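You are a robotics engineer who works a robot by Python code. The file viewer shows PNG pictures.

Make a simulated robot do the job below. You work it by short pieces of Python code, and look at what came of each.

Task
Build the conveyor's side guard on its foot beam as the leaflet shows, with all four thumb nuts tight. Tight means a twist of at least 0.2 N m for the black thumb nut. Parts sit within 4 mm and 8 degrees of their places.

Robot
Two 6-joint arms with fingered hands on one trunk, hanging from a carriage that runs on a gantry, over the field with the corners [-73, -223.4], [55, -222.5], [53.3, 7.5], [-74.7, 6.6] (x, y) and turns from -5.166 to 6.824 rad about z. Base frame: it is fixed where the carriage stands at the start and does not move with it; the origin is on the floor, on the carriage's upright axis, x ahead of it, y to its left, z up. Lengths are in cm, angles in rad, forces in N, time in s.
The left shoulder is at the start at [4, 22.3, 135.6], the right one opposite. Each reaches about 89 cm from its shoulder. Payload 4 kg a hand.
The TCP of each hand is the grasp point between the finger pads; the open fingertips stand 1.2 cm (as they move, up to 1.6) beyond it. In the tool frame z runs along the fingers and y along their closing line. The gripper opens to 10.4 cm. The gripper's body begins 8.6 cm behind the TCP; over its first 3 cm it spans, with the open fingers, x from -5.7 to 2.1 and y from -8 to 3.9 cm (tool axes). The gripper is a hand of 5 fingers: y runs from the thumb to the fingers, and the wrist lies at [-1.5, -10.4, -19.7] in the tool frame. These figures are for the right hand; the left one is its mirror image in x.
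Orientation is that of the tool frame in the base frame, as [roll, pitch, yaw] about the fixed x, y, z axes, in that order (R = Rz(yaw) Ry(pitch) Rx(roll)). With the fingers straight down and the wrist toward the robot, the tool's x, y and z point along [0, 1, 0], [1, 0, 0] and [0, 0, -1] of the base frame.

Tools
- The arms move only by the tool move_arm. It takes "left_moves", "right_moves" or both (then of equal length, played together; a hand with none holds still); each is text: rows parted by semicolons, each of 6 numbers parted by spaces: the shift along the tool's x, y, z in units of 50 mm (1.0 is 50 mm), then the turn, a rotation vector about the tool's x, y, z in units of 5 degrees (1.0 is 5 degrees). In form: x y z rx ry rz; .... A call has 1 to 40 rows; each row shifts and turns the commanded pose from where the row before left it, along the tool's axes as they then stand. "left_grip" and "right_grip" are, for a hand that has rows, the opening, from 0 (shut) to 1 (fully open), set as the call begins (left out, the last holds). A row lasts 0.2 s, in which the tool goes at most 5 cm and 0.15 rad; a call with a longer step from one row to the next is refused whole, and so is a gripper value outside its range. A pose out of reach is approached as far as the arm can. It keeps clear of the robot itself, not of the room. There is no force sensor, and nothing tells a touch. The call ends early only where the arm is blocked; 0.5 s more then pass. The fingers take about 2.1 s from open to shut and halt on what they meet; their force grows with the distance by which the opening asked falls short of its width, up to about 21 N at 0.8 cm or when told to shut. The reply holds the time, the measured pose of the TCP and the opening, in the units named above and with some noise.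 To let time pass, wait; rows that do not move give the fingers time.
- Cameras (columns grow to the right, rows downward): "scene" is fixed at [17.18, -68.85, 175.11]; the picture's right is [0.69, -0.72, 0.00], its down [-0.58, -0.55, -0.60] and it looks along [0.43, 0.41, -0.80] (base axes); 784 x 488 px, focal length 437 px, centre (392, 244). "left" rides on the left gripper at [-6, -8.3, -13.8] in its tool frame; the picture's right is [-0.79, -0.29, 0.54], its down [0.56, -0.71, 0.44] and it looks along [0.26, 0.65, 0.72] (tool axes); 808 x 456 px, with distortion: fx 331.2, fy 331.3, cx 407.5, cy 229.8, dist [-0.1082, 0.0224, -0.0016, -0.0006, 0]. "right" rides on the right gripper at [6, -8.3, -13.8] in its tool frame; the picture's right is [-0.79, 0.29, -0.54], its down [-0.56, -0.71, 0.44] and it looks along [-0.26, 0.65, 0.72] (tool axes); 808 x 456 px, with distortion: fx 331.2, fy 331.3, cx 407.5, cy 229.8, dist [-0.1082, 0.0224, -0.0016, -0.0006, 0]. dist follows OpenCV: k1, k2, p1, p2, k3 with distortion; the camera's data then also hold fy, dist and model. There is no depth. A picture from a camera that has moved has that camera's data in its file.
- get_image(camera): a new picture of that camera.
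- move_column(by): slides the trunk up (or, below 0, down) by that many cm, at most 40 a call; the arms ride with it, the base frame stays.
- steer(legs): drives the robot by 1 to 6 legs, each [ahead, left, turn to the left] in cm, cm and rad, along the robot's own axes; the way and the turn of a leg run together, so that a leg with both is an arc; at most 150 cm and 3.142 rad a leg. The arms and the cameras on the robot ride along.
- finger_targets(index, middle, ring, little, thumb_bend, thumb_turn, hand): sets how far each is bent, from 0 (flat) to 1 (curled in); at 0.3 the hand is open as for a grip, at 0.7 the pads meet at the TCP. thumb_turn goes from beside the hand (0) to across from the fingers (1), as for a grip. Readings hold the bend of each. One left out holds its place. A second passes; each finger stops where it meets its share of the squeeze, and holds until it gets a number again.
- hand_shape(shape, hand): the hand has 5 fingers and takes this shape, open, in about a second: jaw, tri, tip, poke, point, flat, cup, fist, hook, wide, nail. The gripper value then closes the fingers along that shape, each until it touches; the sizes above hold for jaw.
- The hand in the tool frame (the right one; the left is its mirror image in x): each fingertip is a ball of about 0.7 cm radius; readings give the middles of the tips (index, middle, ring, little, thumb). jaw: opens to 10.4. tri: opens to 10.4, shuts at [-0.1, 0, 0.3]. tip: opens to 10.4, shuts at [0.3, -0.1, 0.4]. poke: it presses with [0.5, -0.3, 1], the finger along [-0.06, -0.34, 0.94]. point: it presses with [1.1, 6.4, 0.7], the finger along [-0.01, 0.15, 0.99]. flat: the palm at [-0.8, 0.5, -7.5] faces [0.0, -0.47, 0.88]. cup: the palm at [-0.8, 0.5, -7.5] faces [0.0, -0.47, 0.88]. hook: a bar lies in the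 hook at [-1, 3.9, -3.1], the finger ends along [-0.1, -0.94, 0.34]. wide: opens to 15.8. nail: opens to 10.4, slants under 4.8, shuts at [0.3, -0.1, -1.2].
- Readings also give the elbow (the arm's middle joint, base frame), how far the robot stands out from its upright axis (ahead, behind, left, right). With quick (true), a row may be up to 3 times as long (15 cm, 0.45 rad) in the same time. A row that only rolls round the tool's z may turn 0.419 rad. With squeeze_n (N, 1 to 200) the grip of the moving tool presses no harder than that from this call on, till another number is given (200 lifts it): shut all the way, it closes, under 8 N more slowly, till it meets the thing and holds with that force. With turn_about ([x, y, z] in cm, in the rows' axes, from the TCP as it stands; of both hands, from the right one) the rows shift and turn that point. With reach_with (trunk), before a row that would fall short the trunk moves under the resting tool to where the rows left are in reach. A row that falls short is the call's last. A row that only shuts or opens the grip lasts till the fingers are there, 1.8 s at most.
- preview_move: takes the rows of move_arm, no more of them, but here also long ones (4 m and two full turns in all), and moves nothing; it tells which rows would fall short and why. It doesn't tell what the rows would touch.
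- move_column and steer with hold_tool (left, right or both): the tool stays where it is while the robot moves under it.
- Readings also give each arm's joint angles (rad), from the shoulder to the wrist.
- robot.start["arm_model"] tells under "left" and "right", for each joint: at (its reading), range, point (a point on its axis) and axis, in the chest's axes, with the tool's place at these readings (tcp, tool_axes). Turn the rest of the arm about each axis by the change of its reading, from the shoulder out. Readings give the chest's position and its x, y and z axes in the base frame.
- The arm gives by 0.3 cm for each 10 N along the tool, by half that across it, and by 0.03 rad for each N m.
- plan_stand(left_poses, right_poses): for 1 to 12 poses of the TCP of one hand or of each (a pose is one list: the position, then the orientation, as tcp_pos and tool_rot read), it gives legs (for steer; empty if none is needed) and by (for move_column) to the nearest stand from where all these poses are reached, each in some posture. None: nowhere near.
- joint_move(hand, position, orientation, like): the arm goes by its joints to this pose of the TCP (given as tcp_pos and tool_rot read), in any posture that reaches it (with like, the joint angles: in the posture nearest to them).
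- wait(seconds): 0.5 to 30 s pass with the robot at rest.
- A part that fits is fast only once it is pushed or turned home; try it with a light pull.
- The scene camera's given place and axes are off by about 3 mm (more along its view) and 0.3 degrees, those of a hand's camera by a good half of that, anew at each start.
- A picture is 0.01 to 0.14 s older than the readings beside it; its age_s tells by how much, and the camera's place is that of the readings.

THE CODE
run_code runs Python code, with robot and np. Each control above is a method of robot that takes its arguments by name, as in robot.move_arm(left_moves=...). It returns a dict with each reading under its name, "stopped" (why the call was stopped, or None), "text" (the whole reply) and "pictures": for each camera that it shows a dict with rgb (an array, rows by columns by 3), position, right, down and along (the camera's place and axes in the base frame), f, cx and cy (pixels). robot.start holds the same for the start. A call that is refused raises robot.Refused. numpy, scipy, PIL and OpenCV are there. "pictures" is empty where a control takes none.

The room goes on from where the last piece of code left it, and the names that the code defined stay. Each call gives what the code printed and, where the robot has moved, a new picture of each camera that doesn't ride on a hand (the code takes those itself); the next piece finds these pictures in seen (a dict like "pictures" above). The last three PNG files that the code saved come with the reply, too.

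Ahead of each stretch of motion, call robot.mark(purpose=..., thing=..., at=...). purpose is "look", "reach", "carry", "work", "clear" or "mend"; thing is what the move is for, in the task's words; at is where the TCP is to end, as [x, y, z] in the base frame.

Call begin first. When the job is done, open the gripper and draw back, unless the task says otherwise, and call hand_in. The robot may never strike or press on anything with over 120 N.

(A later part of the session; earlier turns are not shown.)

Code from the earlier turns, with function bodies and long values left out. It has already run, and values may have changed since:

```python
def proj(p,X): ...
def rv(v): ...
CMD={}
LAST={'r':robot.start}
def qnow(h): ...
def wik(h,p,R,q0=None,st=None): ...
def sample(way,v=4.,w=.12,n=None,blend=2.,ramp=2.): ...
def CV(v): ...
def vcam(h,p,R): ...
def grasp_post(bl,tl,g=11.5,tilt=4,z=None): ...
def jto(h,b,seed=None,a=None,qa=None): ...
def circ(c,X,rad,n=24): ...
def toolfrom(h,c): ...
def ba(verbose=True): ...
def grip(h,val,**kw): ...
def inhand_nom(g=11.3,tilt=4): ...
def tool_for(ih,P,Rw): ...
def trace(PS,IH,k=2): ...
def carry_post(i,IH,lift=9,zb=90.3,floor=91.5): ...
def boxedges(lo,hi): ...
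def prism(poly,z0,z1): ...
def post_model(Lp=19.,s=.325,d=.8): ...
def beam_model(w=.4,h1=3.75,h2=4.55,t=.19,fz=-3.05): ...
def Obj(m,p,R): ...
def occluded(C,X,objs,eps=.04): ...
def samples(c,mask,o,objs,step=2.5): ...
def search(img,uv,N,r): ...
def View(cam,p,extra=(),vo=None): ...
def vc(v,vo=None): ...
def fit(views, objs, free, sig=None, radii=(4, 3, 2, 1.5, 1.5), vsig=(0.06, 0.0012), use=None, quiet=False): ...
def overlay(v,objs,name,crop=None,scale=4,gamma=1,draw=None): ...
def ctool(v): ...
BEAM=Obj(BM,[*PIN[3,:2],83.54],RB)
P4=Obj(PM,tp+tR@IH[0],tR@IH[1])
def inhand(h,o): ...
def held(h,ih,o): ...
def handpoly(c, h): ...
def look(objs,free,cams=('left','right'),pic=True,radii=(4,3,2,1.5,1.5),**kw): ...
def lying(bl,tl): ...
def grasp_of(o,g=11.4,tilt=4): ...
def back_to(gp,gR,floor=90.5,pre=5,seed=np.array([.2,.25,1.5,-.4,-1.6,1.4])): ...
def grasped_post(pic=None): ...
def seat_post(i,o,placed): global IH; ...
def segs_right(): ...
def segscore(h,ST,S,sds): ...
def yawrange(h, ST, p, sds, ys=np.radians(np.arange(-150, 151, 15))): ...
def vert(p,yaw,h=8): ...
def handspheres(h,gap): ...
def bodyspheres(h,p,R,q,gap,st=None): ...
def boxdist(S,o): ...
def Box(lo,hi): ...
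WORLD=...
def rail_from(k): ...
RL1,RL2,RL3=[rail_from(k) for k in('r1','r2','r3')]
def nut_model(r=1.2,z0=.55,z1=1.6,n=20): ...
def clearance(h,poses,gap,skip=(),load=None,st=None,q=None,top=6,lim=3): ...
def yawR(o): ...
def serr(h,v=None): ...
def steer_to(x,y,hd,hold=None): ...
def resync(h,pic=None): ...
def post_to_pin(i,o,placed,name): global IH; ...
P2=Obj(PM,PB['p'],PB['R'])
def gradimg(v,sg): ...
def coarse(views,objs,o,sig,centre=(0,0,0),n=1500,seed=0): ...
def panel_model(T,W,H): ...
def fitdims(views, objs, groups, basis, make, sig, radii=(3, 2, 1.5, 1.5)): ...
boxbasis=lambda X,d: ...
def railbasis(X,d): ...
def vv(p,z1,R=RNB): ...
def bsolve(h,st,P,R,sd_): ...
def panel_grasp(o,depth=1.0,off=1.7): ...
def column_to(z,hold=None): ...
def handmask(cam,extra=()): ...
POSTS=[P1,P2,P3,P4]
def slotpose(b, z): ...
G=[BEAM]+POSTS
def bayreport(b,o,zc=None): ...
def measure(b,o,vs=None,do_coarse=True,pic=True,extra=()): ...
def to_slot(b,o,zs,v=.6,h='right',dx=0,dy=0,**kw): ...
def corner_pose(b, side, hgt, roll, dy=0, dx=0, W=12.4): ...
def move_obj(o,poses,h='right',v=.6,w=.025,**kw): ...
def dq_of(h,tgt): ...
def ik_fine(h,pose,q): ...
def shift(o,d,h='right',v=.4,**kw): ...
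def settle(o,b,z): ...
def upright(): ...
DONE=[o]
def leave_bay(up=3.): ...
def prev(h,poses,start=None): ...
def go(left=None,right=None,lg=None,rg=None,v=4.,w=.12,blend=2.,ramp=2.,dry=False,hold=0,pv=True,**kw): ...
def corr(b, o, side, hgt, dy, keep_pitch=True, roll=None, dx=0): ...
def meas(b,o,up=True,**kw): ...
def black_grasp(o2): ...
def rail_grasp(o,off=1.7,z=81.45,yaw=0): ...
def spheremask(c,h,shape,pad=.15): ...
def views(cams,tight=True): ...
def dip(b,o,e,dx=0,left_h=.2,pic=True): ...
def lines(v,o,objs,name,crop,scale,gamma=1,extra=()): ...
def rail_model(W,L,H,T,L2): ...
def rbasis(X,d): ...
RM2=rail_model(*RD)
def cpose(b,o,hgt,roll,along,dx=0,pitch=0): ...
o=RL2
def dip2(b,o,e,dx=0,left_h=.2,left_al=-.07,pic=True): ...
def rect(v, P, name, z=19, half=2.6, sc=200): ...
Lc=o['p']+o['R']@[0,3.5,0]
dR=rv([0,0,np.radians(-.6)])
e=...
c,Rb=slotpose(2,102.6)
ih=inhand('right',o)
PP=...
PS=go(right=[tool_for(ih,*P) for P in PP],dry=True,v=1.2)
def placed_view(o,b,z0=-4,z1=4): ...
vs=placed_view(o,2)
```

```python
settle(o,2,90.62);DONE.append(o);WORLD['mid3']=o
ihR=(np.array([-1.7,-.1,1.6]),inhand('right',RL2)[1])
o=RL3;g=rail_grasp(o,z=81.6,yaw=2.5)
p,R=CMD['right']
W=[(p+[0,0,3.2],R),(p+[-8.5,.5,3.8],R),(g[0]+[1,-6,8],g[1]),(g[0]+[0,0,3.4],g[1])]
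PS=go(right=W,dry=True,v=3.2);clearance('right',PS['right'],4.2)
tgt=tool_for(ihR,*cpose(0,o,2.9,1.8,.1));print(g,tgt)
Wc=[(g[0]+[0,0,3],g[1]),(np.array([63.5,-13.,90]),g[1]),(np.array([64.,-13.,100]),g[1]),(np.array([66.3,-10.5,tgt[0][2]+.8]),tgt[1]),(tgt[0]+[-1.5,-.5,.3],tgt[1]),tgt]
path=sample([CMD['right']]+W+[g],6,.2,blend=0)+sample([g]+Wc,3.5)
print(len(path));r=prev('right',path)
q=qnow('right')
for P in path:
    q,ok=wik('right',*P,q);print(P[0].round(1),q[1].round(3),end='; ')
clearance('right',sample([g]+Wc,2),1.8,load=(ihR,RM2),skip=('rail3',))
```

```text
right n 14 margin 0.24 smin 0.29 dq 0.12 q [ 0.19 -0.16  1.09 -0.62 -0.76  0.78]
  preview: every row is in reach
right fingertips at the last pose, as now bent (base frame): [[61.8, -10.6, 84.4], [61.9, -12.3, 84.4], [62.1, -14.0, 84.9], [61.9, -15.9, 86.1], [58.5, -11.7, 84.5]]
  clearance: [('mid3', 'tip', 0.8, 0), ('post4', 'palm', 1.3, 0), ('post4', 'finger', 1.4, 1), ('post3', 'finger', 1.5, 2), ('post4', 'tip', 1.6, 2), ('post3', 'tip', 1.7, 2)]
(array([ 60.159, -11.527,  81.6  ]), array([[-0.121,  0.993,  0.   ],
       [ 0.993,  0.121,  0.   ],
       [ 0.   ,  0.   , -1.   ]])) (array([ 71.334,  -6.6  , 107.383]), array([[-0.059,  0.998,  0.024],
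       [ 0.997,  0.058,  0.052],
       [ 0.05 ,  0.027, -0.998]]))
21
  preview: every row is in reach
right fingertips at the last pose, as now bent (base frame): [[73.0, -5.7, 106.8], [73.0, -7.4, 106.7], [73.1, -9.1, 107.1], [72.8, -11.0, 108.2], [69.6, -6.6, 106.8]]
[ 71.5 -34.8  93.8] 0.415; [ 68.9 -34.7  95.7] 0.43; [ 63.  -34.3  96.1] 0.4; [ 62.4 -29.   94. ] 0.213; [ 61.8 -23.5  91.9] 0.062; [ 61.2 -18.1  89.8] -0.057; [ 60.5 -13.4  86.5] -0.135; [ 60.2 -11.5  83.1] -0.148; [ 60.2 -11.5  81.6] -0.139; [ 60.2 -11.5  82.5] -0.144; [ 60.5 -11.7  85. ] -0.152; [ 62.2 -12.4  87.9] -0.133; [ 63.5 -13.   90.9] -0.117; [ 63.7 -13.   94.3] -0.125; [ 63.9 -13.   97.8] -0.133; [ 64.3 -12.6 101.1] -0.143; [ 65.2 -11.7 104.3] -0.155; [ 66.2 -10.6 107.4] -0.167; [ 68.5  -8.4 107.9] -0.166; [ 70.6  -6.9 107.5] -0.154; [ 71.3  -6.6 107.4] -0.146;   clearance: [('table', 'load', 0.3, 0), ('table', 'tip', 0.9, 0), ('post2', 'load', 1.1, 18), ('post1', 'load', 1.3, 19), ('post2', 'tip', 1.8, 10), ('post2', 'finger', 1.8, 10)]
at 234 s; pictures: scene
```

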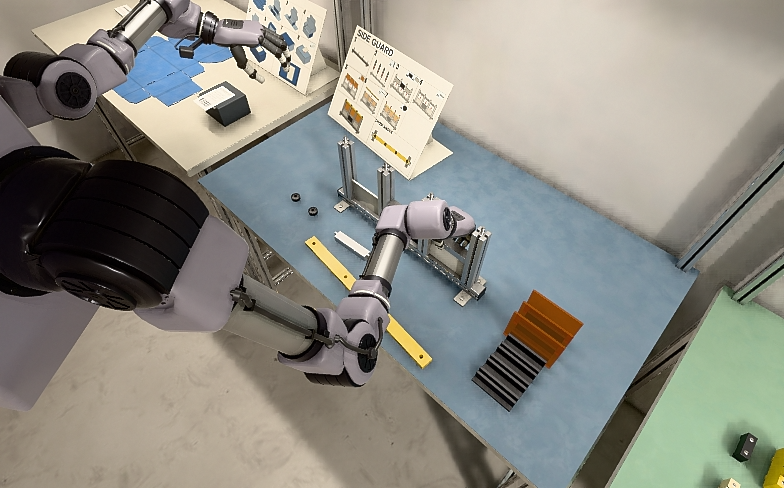

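```python
robot.mark(purpose='clear',thing='second rail',at=(p+[-8.5,.5,3.8]).tolist())
grip('right',.43)
robot.mark(purpose='reach',thing='third rail',at=g[0].tolist())
go(right=W,v=3.2)
vs=views(('right','left'));objs=G+DONE+[RL3]
fit(vs,objs,[RL3],use=[RL3,BEAM]+POSTS,sig=[.3,.3,.03,.003,.003,.05],radii=(3,2,1.5,1.5));overlay(vs[0],objs,'r.png',(260,200,560,456),4,draw=[RL3]);overlay(vs[1],objs,'l.png',(560,60,800,360),4,draw=[RL2,RL3,RL1])
```

```text
t 235.2 stopped None stand [  2.94  -21.33    0.576 146.44 ]
  right [ 71.66 -34.84  92.26] [3.113, -0.018, 1.636] gap 4.42 err [ 0.17 -0.03 -0.07] rot [-0.  -0.2  0.3] q [ 0.08  0.4   1.38  0.07 -0.88  0.58]
  tips [[0.76, 2.91, 0.41], [-0.88, 2.94, 0.42], [-2.85, 3.07, 0.01], [-4.87, 3.07, -1.17], [0.07, -3.01, 0.27]] bend [0.53, 0.53, 0.53, 0.53, 0.53, 1.0]
t 238.4 stopped None stand [  2.94  -21.33    0.576 146.44 ]
  right [ 60.21 -11.59  84.71] [-3.141, 0.006, 1.698] gap 4.48 err [ 0.05 -0.06 -0.29] rot [-0.3 -0.   0.3] q [ 0.2  -0.16  1.08 -0.62 -0.76  0.78]
fit [('r', 150, 0.26), ('r', 78, 0.17), ('r', 244, 0.47), ('r', 331, 0.42), ('l', 116, 0.18), ('l', 89, 0.16), ('l', 379, 0.24), ('l', 303, 0.25), ('l', 237, 0.16), ('l', 196, 0.34)]
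  p [ 60.3  -13.38  79.95] +- [0.02 0.02 0.03] rot vs beam [-0.05  0.12  3.83] +- [0.16 0.16 0.17]
  vo [[-0.11, 0.03, -0.14, -0.02, 0.03, -0.03], [-0.01, -0.01, -0.03, 0.07, 0.04, -0.02]]
at 238 s; pictures: scene, r.png, l.png
```

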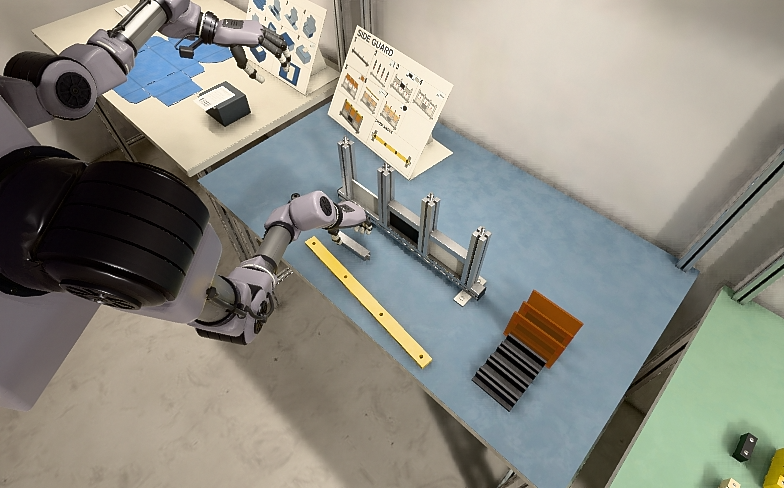

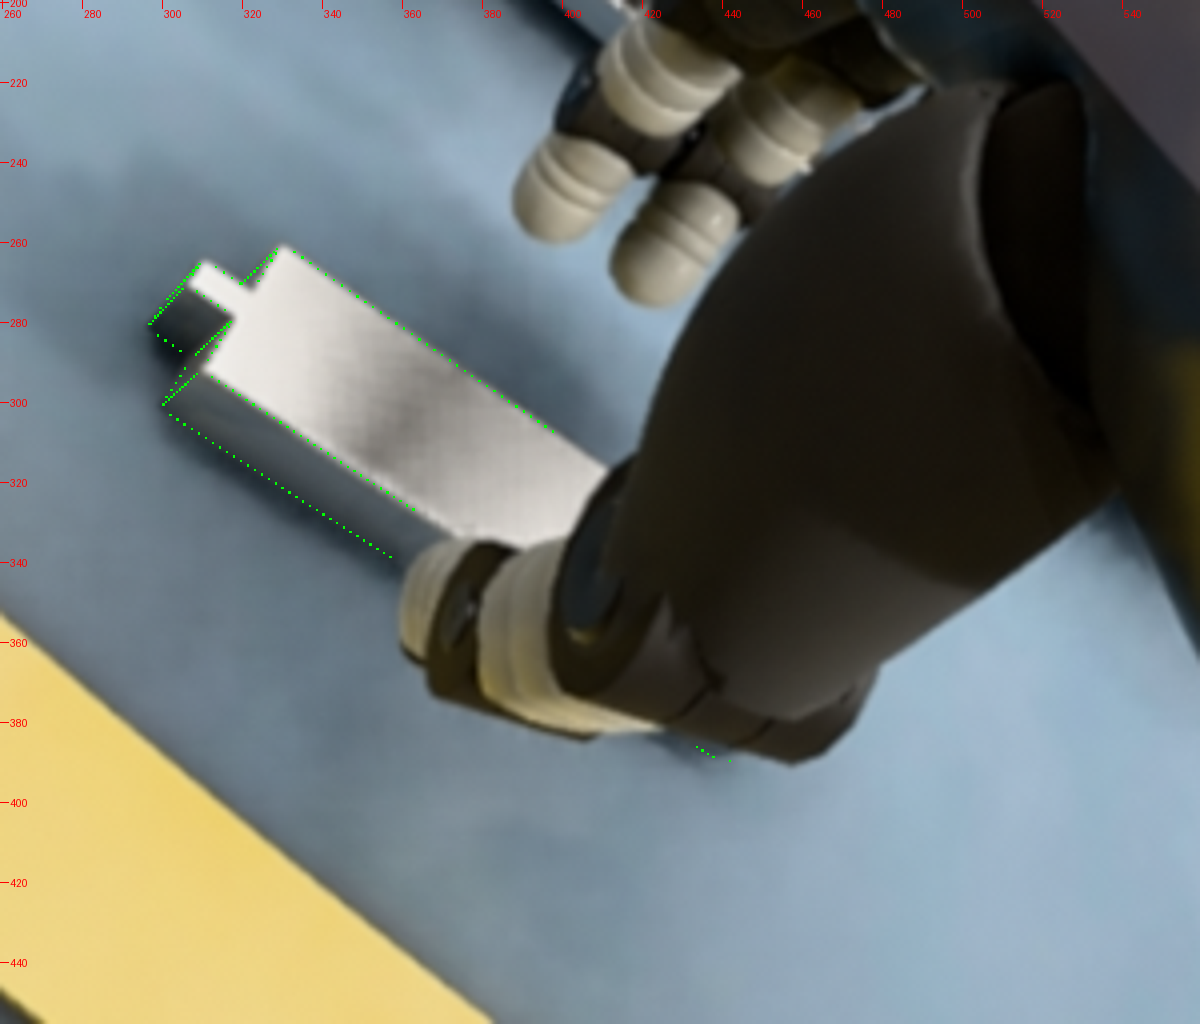

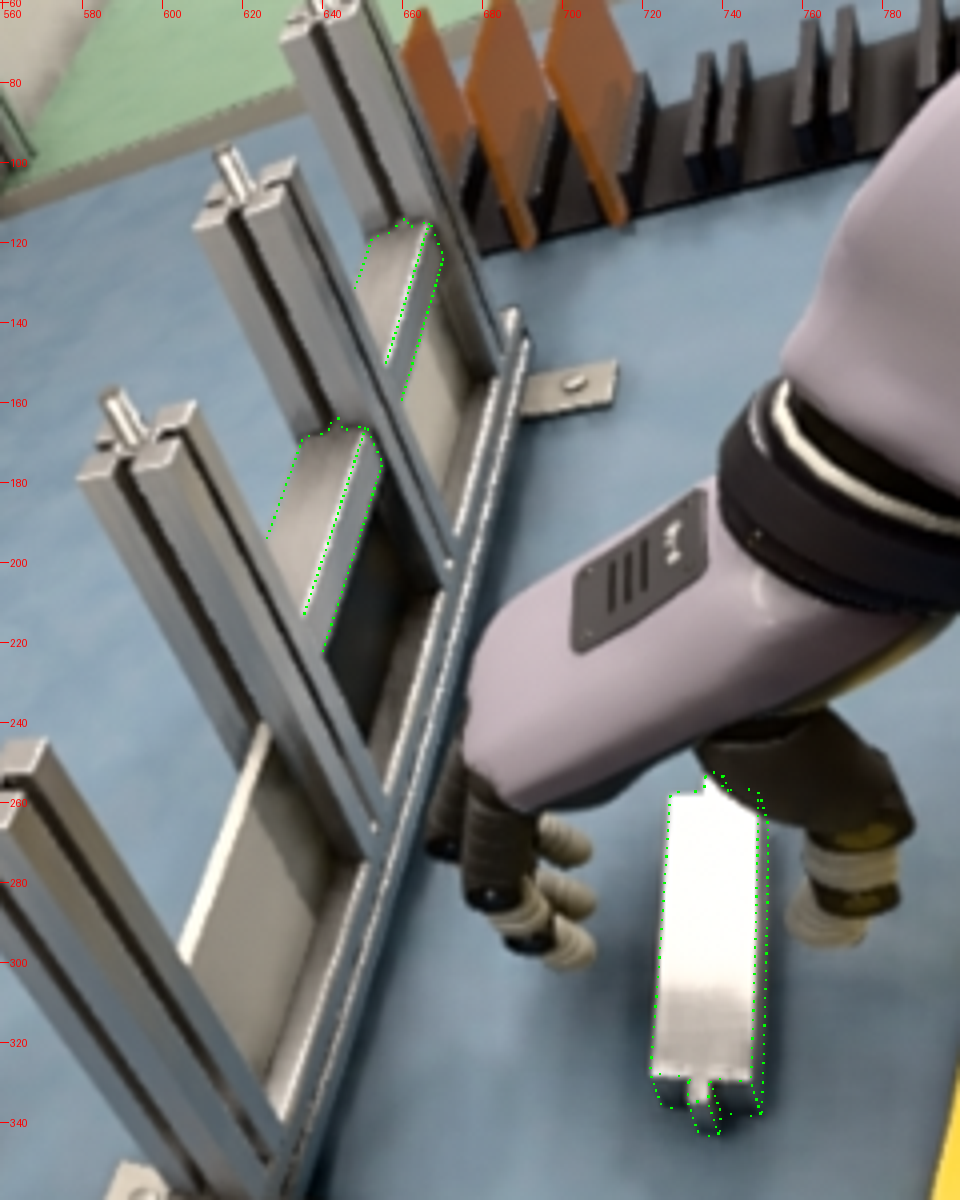

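```python
g=rail_grasp(o,z=81.62,yaw=2.5);g=(g[0]+[0,.08,0],CMD['right'][1]);WORLD.pop('rail3',None)
go(right=[g],v=1.3)
grip('right',0)
vs=views(('right','left'))
fit(vs,objs,[o],use=[o,BEAM]+POSTS,sig=[.3,.3,.1,.03,.05,.08],radii=(3,2,1.5,1.5))
ih=inhand('right',o);print(ih)
upright();p,R=CMD['right'];tgt=tool_for(ih,*cpose(0,o,2.9,2.2,.1))
Wc=[(p+[0,0,3],R),(np.array([63.5,-13.,90]),R),(np.array([64.,-13.,100]),R),(np.array([66.3,-10.5,tgt[0][2]+.8]),tgt[1]),(tgt[0]+[-1.5,-.5,.3],tgt[1]),tgt]
PS=go(right=Wc,dry=True,v=3.5);clearance('right',PS['right'],2.,load=(ih,o['m']))
r=prev('right',PS['right'])
if 'every row is in reach' in r['text'] and LAST['r']['right_finger_gap']>1.4:
    robot.mark(purpose='carry',thing='third rail',at=[71.4,-6.7,92.1])
    go(right=Wc,v=3.5);held('right',ih,o)
    vs,e=meas(0,o)
```

```text
t 239.6 stopped None stand [  2.94  -21.33    0.576 146.44 ]
  right [ 60.24 -11.59  81.32] [-3.141, 0.004, 1.698] gap 4.48 err [ 0.07  0.02 -0.3 ] rot [-0.2  0.   0.3] q [ 0.23 -0.14  0.89 -0.7  -0.64  0.91]
t 241.1 stopped None stand [  2.94  -21.33    0.576 146.44 ]
  right [ 60.23 -11.58  81.35] [-3.141, 0.004, 1.698] gap 1.86 err [ 0.06  0.03 -0.27] rot [-0.2  0.   0.3] q [ 0.23 -0.14  0.89 -0.7  -0.64  0.91]
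  tips [[0.66, 1.49, 0.41], [-0.98, 1.47, 0.49], [-2.65, 1.41, 0.06], [-4.64, 1.28, -1.24], [0.01, -1.99, 0.23]] bend [0.64, 0.64, 0.65, 0.67, 0.61, 1.0]
fit [('r', 199, 0.26), ('r', 83, 0.2), ('r', 143, 0.59), ('r', 259, 0.47), ('l', 64, 0.25), ('l', 89, 0.12), ('l', 377, 0.23), ('l', 302, 0.24), ('l', 234, 0.15), ('l', 200, 0.32)]
  p [ 60.14 -13.39  79.91] +- [0.02 0.02 0.03] rot vs beam [0.69 0.68 3.47] +- [0.3  0.47 0.17]
  vo [[-0.04, -0.0, -0.02, -0.01, -0.04, -0.02], [-0.02, -0.01, -0.03, 0.07, 0.04, -0.02]]
(array([-1.766, -0.25 ,  1.711]), array([[-0.053,  0.999, -0.013],
       [ 0.999,  0.053,  0.011],
       [ 0.012, -0.012, -1.   ]]))
right n 12 margin 0.23 smin 0.24 dq 0.14 q [ 0.58 -0.15  1.27 -0.46 -1.27  0.57]
  preview: every row is in reach
right fingertips at the last pose, as now bent (base frame): [[73.0, -5.7, 106.9], [73.1, -7.3, 106.8], [73.1, -9.1, 107.1], [73.1, -11.0, 108.4], [69.7, -6.6, 106.9]]
  clearance: [('table', 'load', 0.7, 0), ('post2', 'load', 1.1, 11), ('table', 'tip', 1.3, 0), ('post1', 'load', 1.4, 11), ('post2', 'tip', 1.8, 5), ('post2', 'finger', 1.8, 5)]
  preview: every row is in reach
right fingertips at the last pose, as now bent (base frame): [[73.0, -5.7, 106.9], [73.1, -7.3, 106.8], [73.1, -9.1, 107.1], [73.1, -11.0, 108.4], [69.7, -6.6, 106.9]]
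t 243.9 stopped None stand [  2.94  -21.33    0.576 146.44 ]
  right [ 71.32  -6.34 107.31] [3.134, -0.02, 1.63] gap 1.61 err [-0.18  0.15 -0.19] rot [-0.3  0.3 -0. ] q [ 0.58 -0.15  1.26 -0.46 -1.28  0.57]
  coarse [-0.08 -0.03  0.1 ] [ 0.5  1.4 -1. ]
fit [('l', 119, 0.35), ('l', 84, 0.14), ('l', 362, 0.26), ('l', 329, 0.25), ('r', 203, 0.26), ('r', 60, 0.21), ('r', 336, 0.34), ('r', 428, 0.23)]
  p [ 71.27  -8.15 105.85] +- [0.03 0.03 0.04] rot vs beam [ 2.38  0.88 -1.12] +- [0.26 0.44 0.17]
  p [71.33 -1.43 83.58] +- [0.03 0.02 0.03] rot vs beam [ 0.   -0.05  0.6 ] +- [0.07 0.1  0.32]
  p [ 71.42 -15.43  83.59] +- [0.03 0.03 0.03] rot vs beam [ 0.08 -0.07  0.12] +- [0.15 0.1  0.3 ]
  vo [[-0.02, -0.01, -0.03, 0.01, 0.02, -0.08], [-0.02, -0.06, -0.0, -0.0, 0.02, 0.01]]
  corners vs slots (across, along, height): left [0.026 0.392 3.532] right [-0.194  0.214  2.993]
at 244 s; pictures: scene, l.png, r.png
```

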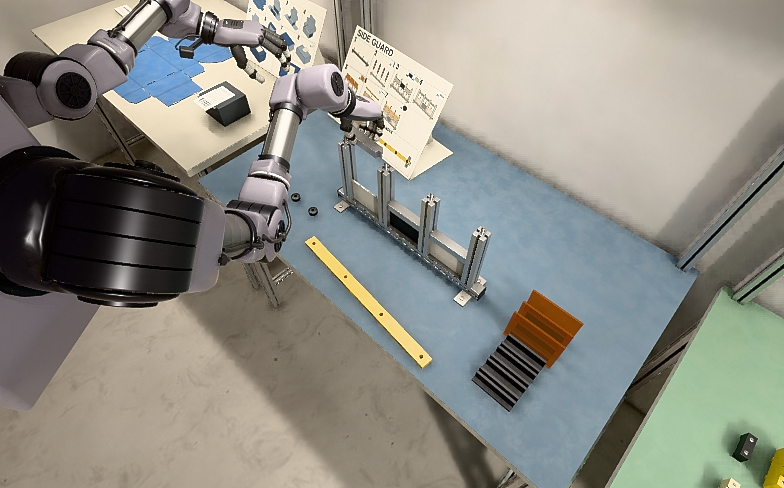

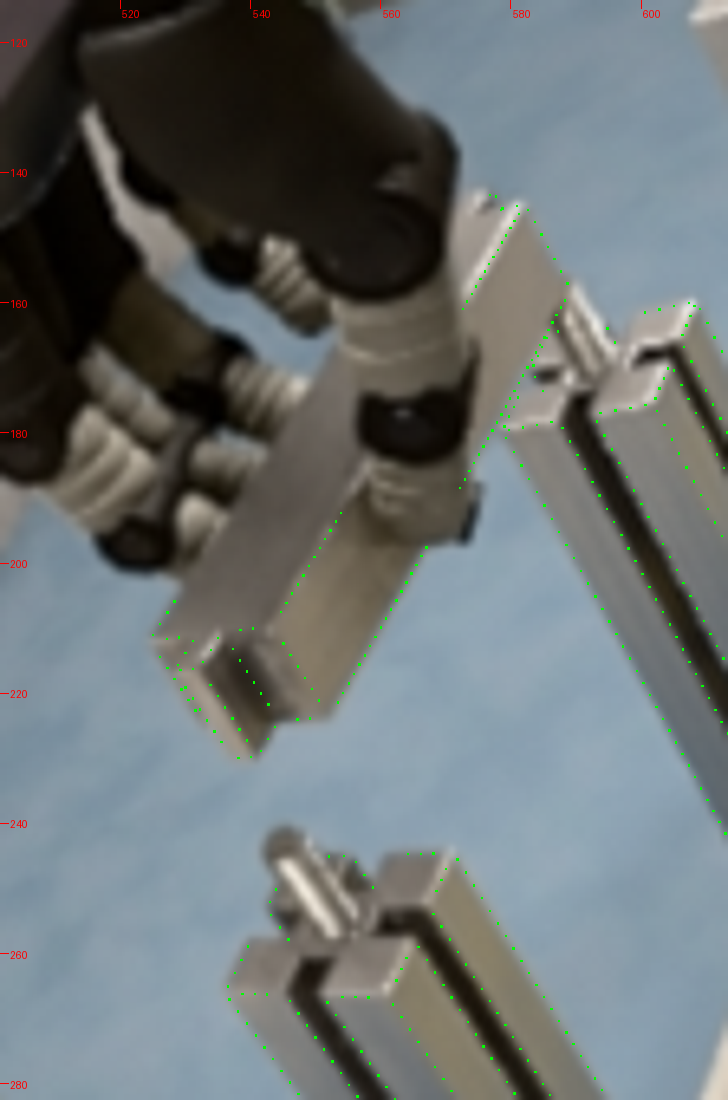

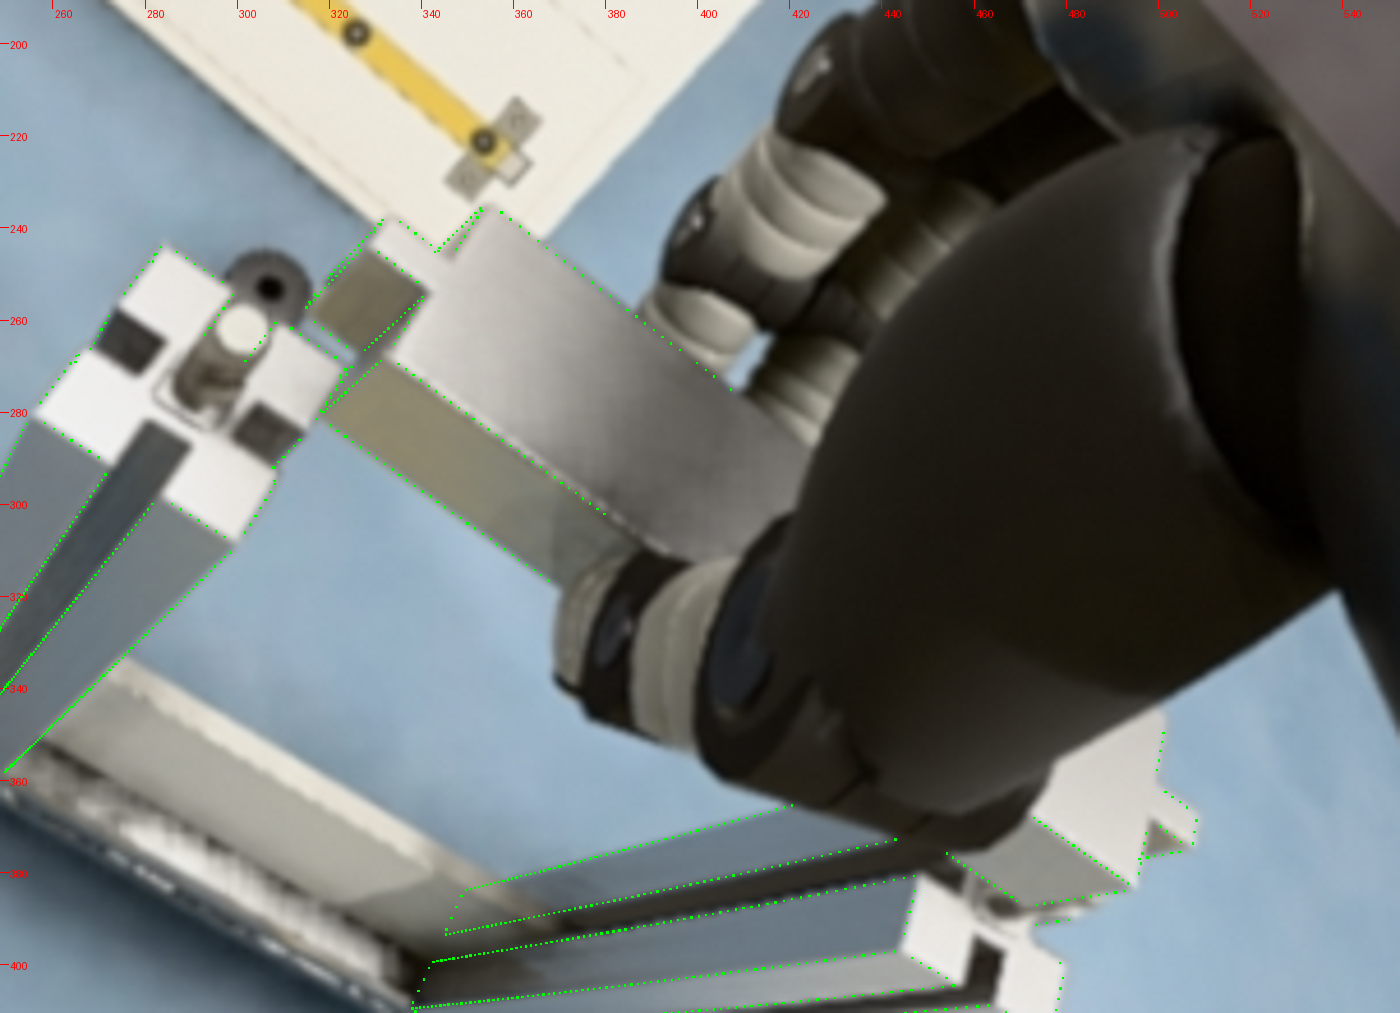

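```python
move_obj(o,[cpose(0,o,1.8,3.5,.08,dx=-.03,pitch=.5),cpose(0,o,.6,3.5,.08,dx=-.03,pitch=.5)],v=.7)
vs,e=meas(0,o)
```

```text
t 245.4 stopped None stand [  2.94  -21.33    0.576 146.44 ]
  right [ 71.56  -6.55 105.18] [3.124, -0.042, 1.649] gap 1.6 err [ 0.04  0.09 -0.09] rot [-0.2  0.2  0.1] q [ 0.55 -0.13  1.24 -0.43 -1.2   0.58]
  coarse [ 0.12 -0.04  0.03] [-0.3  0.2  0.5]
fit [('l', 95, 0.29), ('l', 83, 0.15), ('l', 363, 0.26), ('l', 310, 0.24), ('r', 206, 0.27), ('r', 56, 0.19), ('r', 333, 0.34), ('r', 440, 0.25)]
  p [ 71.44  -8.29 103.66] +- [0.03 0.03 0.04] rot vs beam [3.41 0.42 0.53] +- [0.28 0.44 0.18]
  p [71.33 -1.43 83.58] +- [0.03 0.02 0.03] rot vs beam [-0.05 -0.    0.14] +- [0.07 0.1  0.34]
  p [ 71.42 -15.43  83.6 ] +- [0.03 0.03 0.03] rot vs beam [ 0.08 -0.01 -0.08] +- [0.15 0.1  0.28]
  vo [[-0.04, 0.01, -0.03, 0.01, -0.0, -0.06], [0.01, -0.01, 0.02, -0.02, 0.0, 0.03]]
  corners vs slots (across, along, height): left [0.011 0.223 1.453] right [0.139 0.07  0.687]
at 245 s; pictures: scene, l.png, r.png
```

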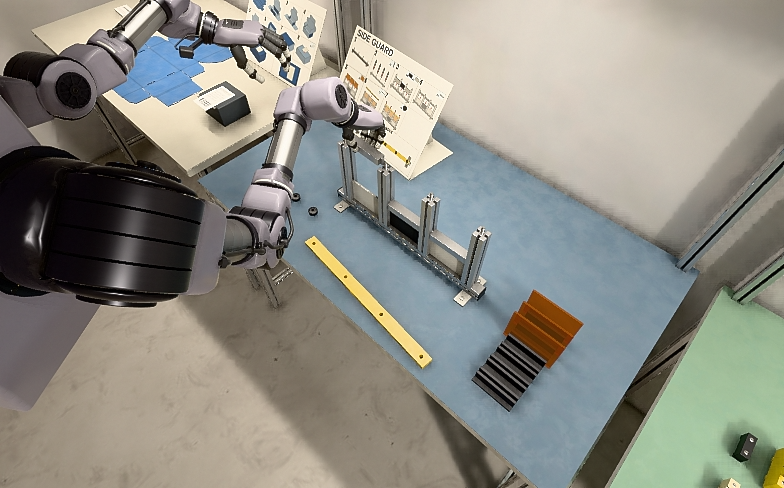

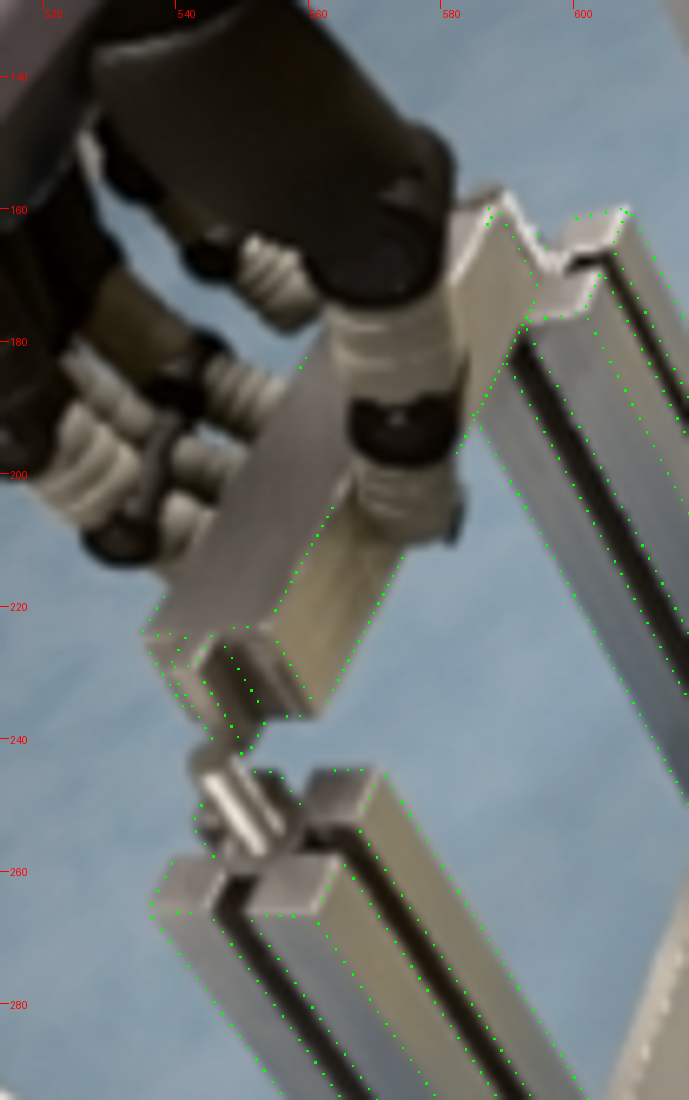

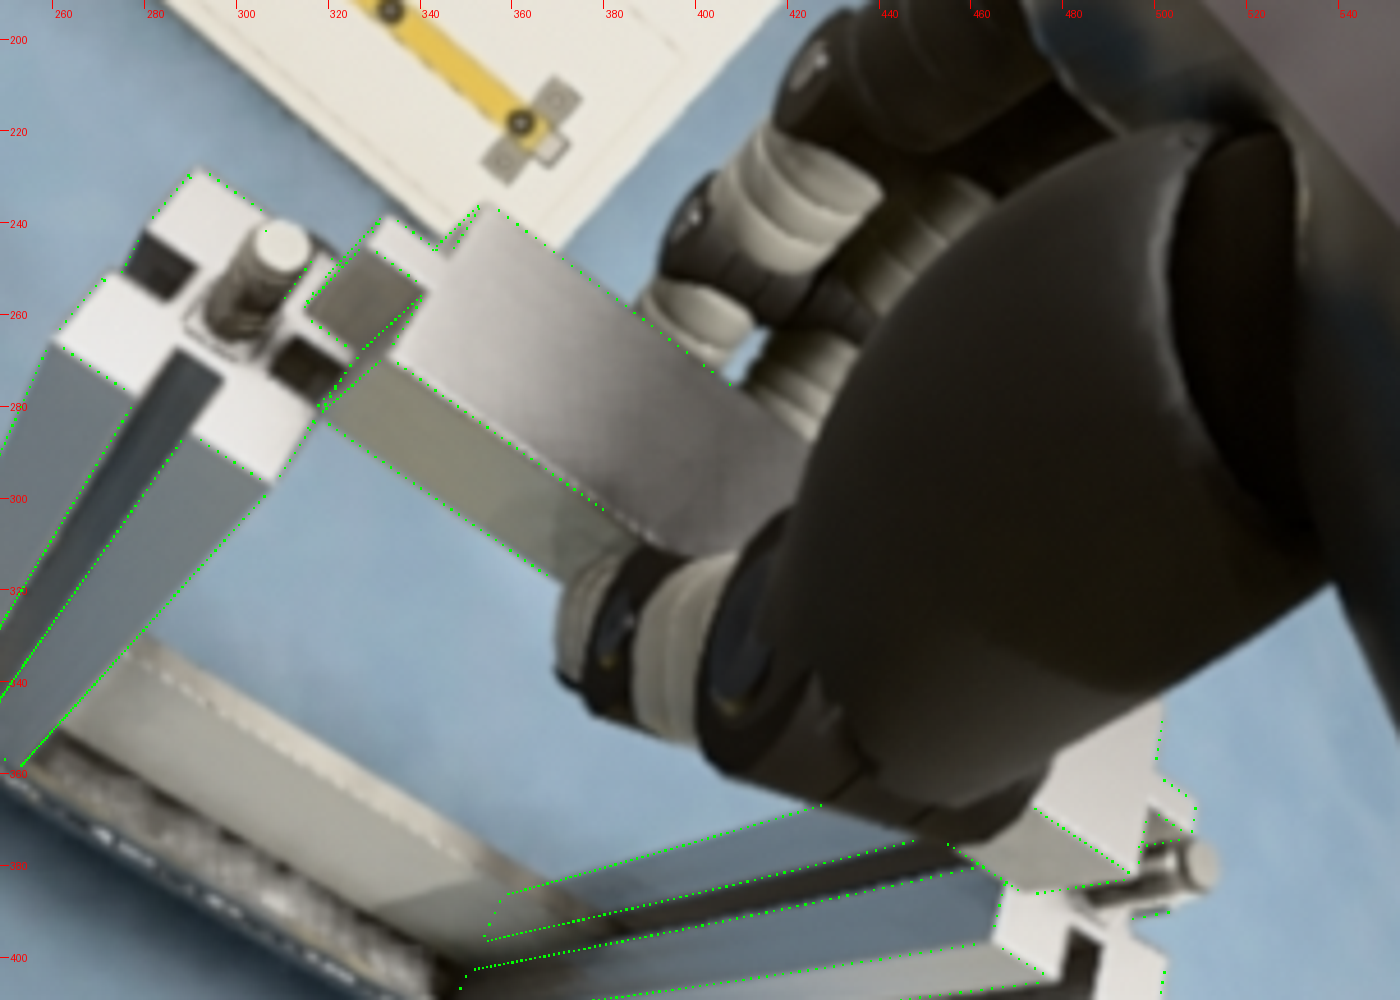

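```python
shift(o,np.array([-.08,.1,-.56]),v=.25)
vs,e=meas(0,o,pic=False);rect(vs[1],P2,'l.png')
if 0.01<e[1,0]<.1 and e[1,1]>.05:
    shift(o,np.array([0,0,-.38]),v=.15)
    vs,e=meas(0,o)
```

```text
dq mrad [ -3.8  -1.5 -13.   -4.4  15.2   7.6]
t 246.5 stopped None stand [  2.93  -21.33    0.576 146.44 ]
  right [ 71.36  -6.44 104.48] [3.124, -0.042, 1.649] gap 1.6 err [-0.08  0.1  -0.23] rot [-0.2  0.2  0.1] q [ 0.54 -0.14  1.23 -0.44 -1.19  0.59]
  coarse [-0.18  0.08 -0.07] [ 0.  -0.2  0.1]
fit [('l', 95, 0.31), ('l', 84, 0.13), ('l', 365, 0.26), ('l', 304, 0.25), ('r', 205, 0.23), ('r', 59, 0.23), ('r', 329, 0.43), ('r', 444, 0.28)]
  p [ 71.23  -8.08 103.05] +- [0.03 0.03 0.04] rot vs beam [3.73 0.41 0.78] +- [0.28 0.43 0.18]
  p [71.33 -1.43 83.58] +- [0.03 0.02 0.03] rot vs beam [-0.04 -0.01  0.41] +- [0.07 0.1  0.34]
  p [ 71.42 -15.43  83.6 ] +- [0.03 0.03 0.03] rot vs beam [-0.   -0.03 -0.03] +- [0.15 0.1  0.28]
  vo [[-0.02, 0.01, -0.02, 0.02, 0.01, -0.06], [0.0, -0.05, -0.02, -0.02, 0.01, -0.01]]
  corners vs slots (across, along, height): left [-0.235  0.434  0.882] right [-0.047  0.259  0.045]
at 247 s; pictures: scene, l.png
```

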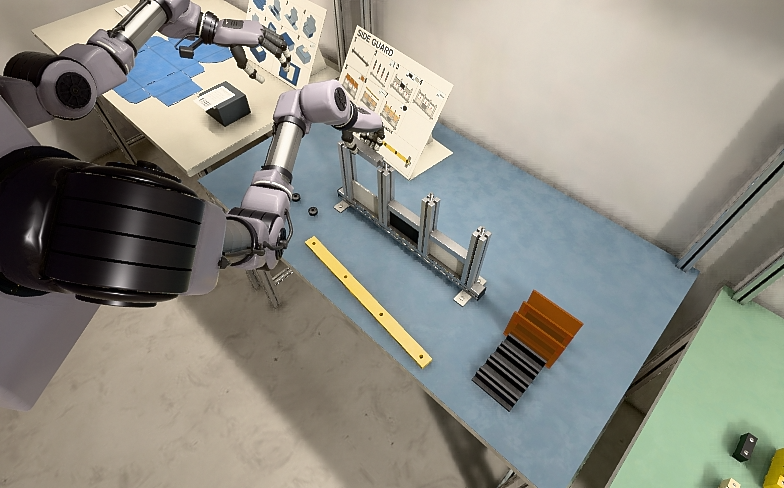

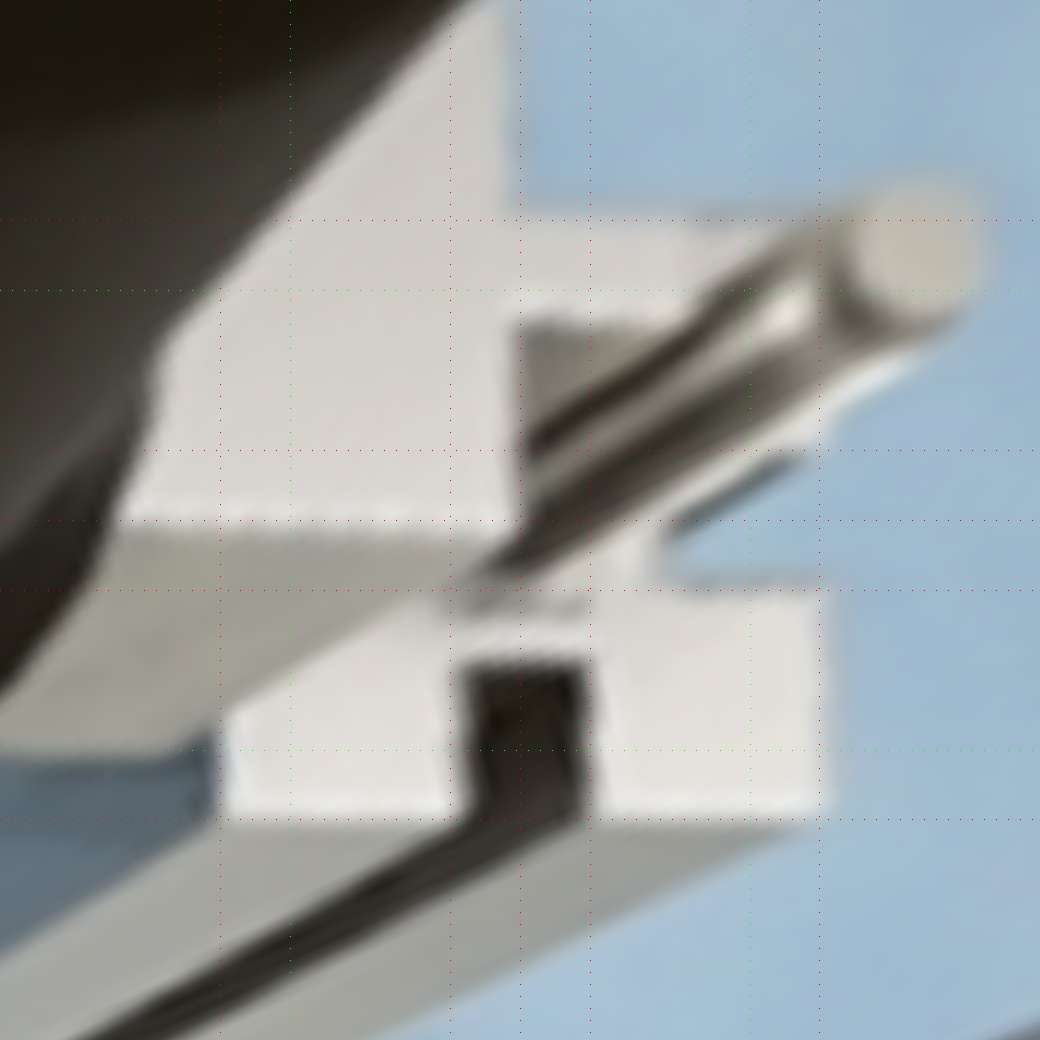

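```python
shift(o,np.array([.01,-.08,-.02]),v=.25)
vs,e=meas(0,o,pic=False);rect(vs[1],P2,'l.png')
if 0.01<e[1,0]<.1 and e[1,1]>.03:
    shift(o,np.array([0,0,-.38]),v=.15)
    vs,e=meas(0,o)
```

```text
dq mrad [-1.2  1.4  1.7  1.6 -0.2 -0.8]
t 247.0 stopped None stand [  2.94  -21.33    0.576 146.44 ]
  right [ 71.41  -6.5  104.48] [3.124, -0.042, 1.649] gap 1.6 err [-0.04  0.12 -0.21] rot [-0.2  0.2  0.1] q [ 0.54 -0.14  1.23 -0.44 -1.19  0.59]
  coarse [ 0.09 -0.04 -0.11] [-0.3 -1.2 -0.4]
fit [('l', 94, 0.32), ('l', 84, 0.13), ('l', 361, 0.26), ('l', 303, 0.24), ('r', 202, 0.23), ('r', 57, 0.23), ('r', 333, 0.43), ('r', 441, 0.27)]
  p [ 71.33  -8.19 102.94] +- [0.03 0.03 0.04] rot vs beam [3.11 0.62 0.42] +- [0.29 0.44 0.19]
  p [71.33 -1.43 83.58] +- [0.03 0.02 0.03] rot vs beam [-0.07 -0.02  0.22] +- [0.07 0.1  0.35]
  p [ 71.42 -15.42  83.59] +- [0.03 0.03 0.03] rot vs beam [ 0.06 -0.   -0.04] +- [0.15 0.1  0.28]
  vo [[-0.02, 0.02, -0.02, 0.02, 0.01, -0.05], [0.01, -0.01, -0.06, 0.03, 0.03, 0.01]]
  corners vs slots (across, along, height): left [-0.093  0.318  0.698] right [0.007 0.149 0.002]
at 247 s; pictures: scene, l.png
```

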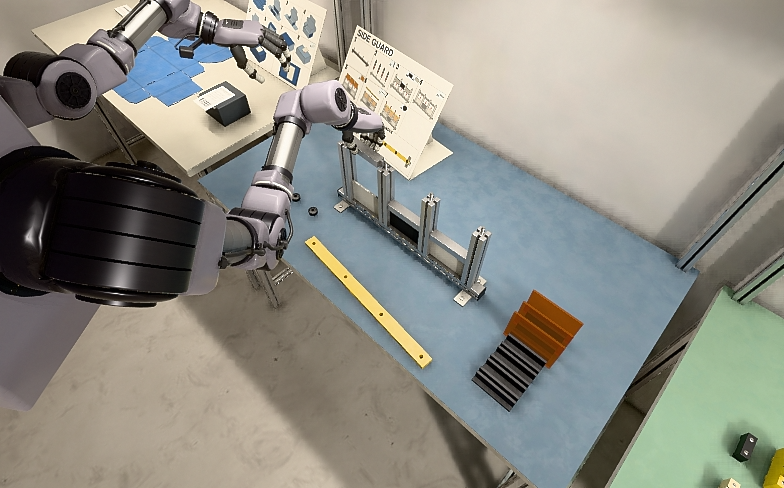

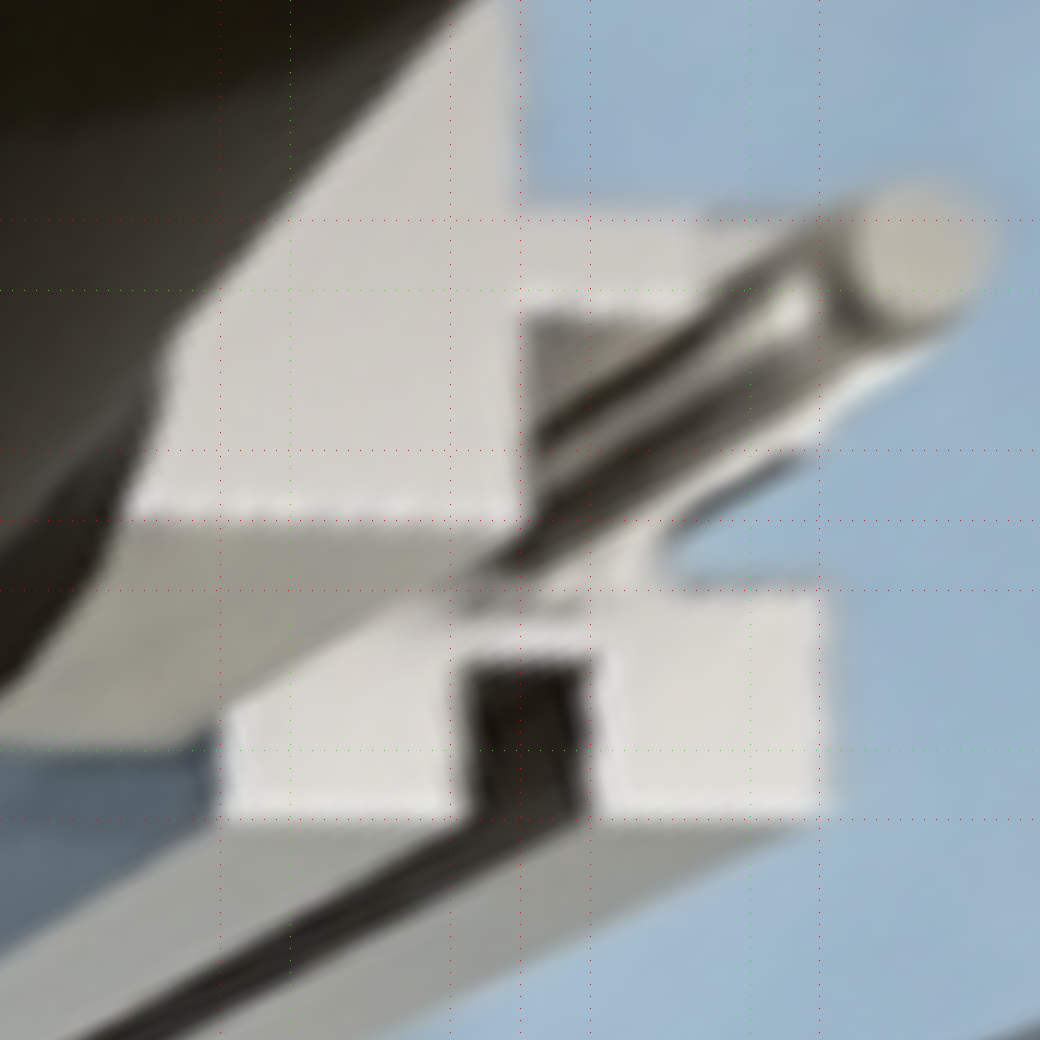

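```python
p,R=CMD['right'];ih=inhand('right',o)
go(right=[(p+[.04,0,-.03],R),(p+[.05,0,-.33],R)],v=.1,blend=.02);held('right',ih,o)
vs,e=meas(0,o)
```

```text
t 248.7 stopped None stand [  2.93  -21.33    0.576 146.44 ]
  right [ 71.52  -6.57 104.1 ] [3.124, -0.042, 1.649] gap 1.6 err [ 0.02  0.05 -0.26] rot [-0.2  0.2  0.1] q [ 0.54 -0.13  1.22 -0.44 -1.18  0.6 ]
  coarse [ 0.01 -0.15 -0.02] [ 0.9 -0.6  0.4]
fit [('l', 90, 0.34), ('l', 86, 0.14), ('l', 359, 0.27), ('l', 302, 0.25), ('r', 204, 0.21), ('r', 59, 0.24), ('r', 335, 0.38), ('r', 439, 0.27)]
  p [ 71.41  -8.27 102.59] +- [0.03 0.03 0.04] rot vs beam [3.44 0.58 0.6 ] +- [0.29 0.43 0.19]
  p [71.34 -1.44 83.57] +- [0.03 0.02 0.03] rot vs beam [0.01 0.02 0.23] +- [0.07 0.1  0.36]
  p [ 71.43 -15.43  83.59] +- [0.03 0.03 0.03] rot vs beam [0.08 0.01 0.01] +- [0.15 0.1  0.28]
  vo [[-0.01, 0.01, -0.02, 0.03, 0.02, -0.05], [0.01, -0.04, -0.08, 0.03, 0.01, -0.01]]
  corners vs slots (across, along, height): left [-0.047  0.264  0.398] right [ 0.101  0.082 -0.385]
at 249 s; pictures: scene, l.png, r.png
```

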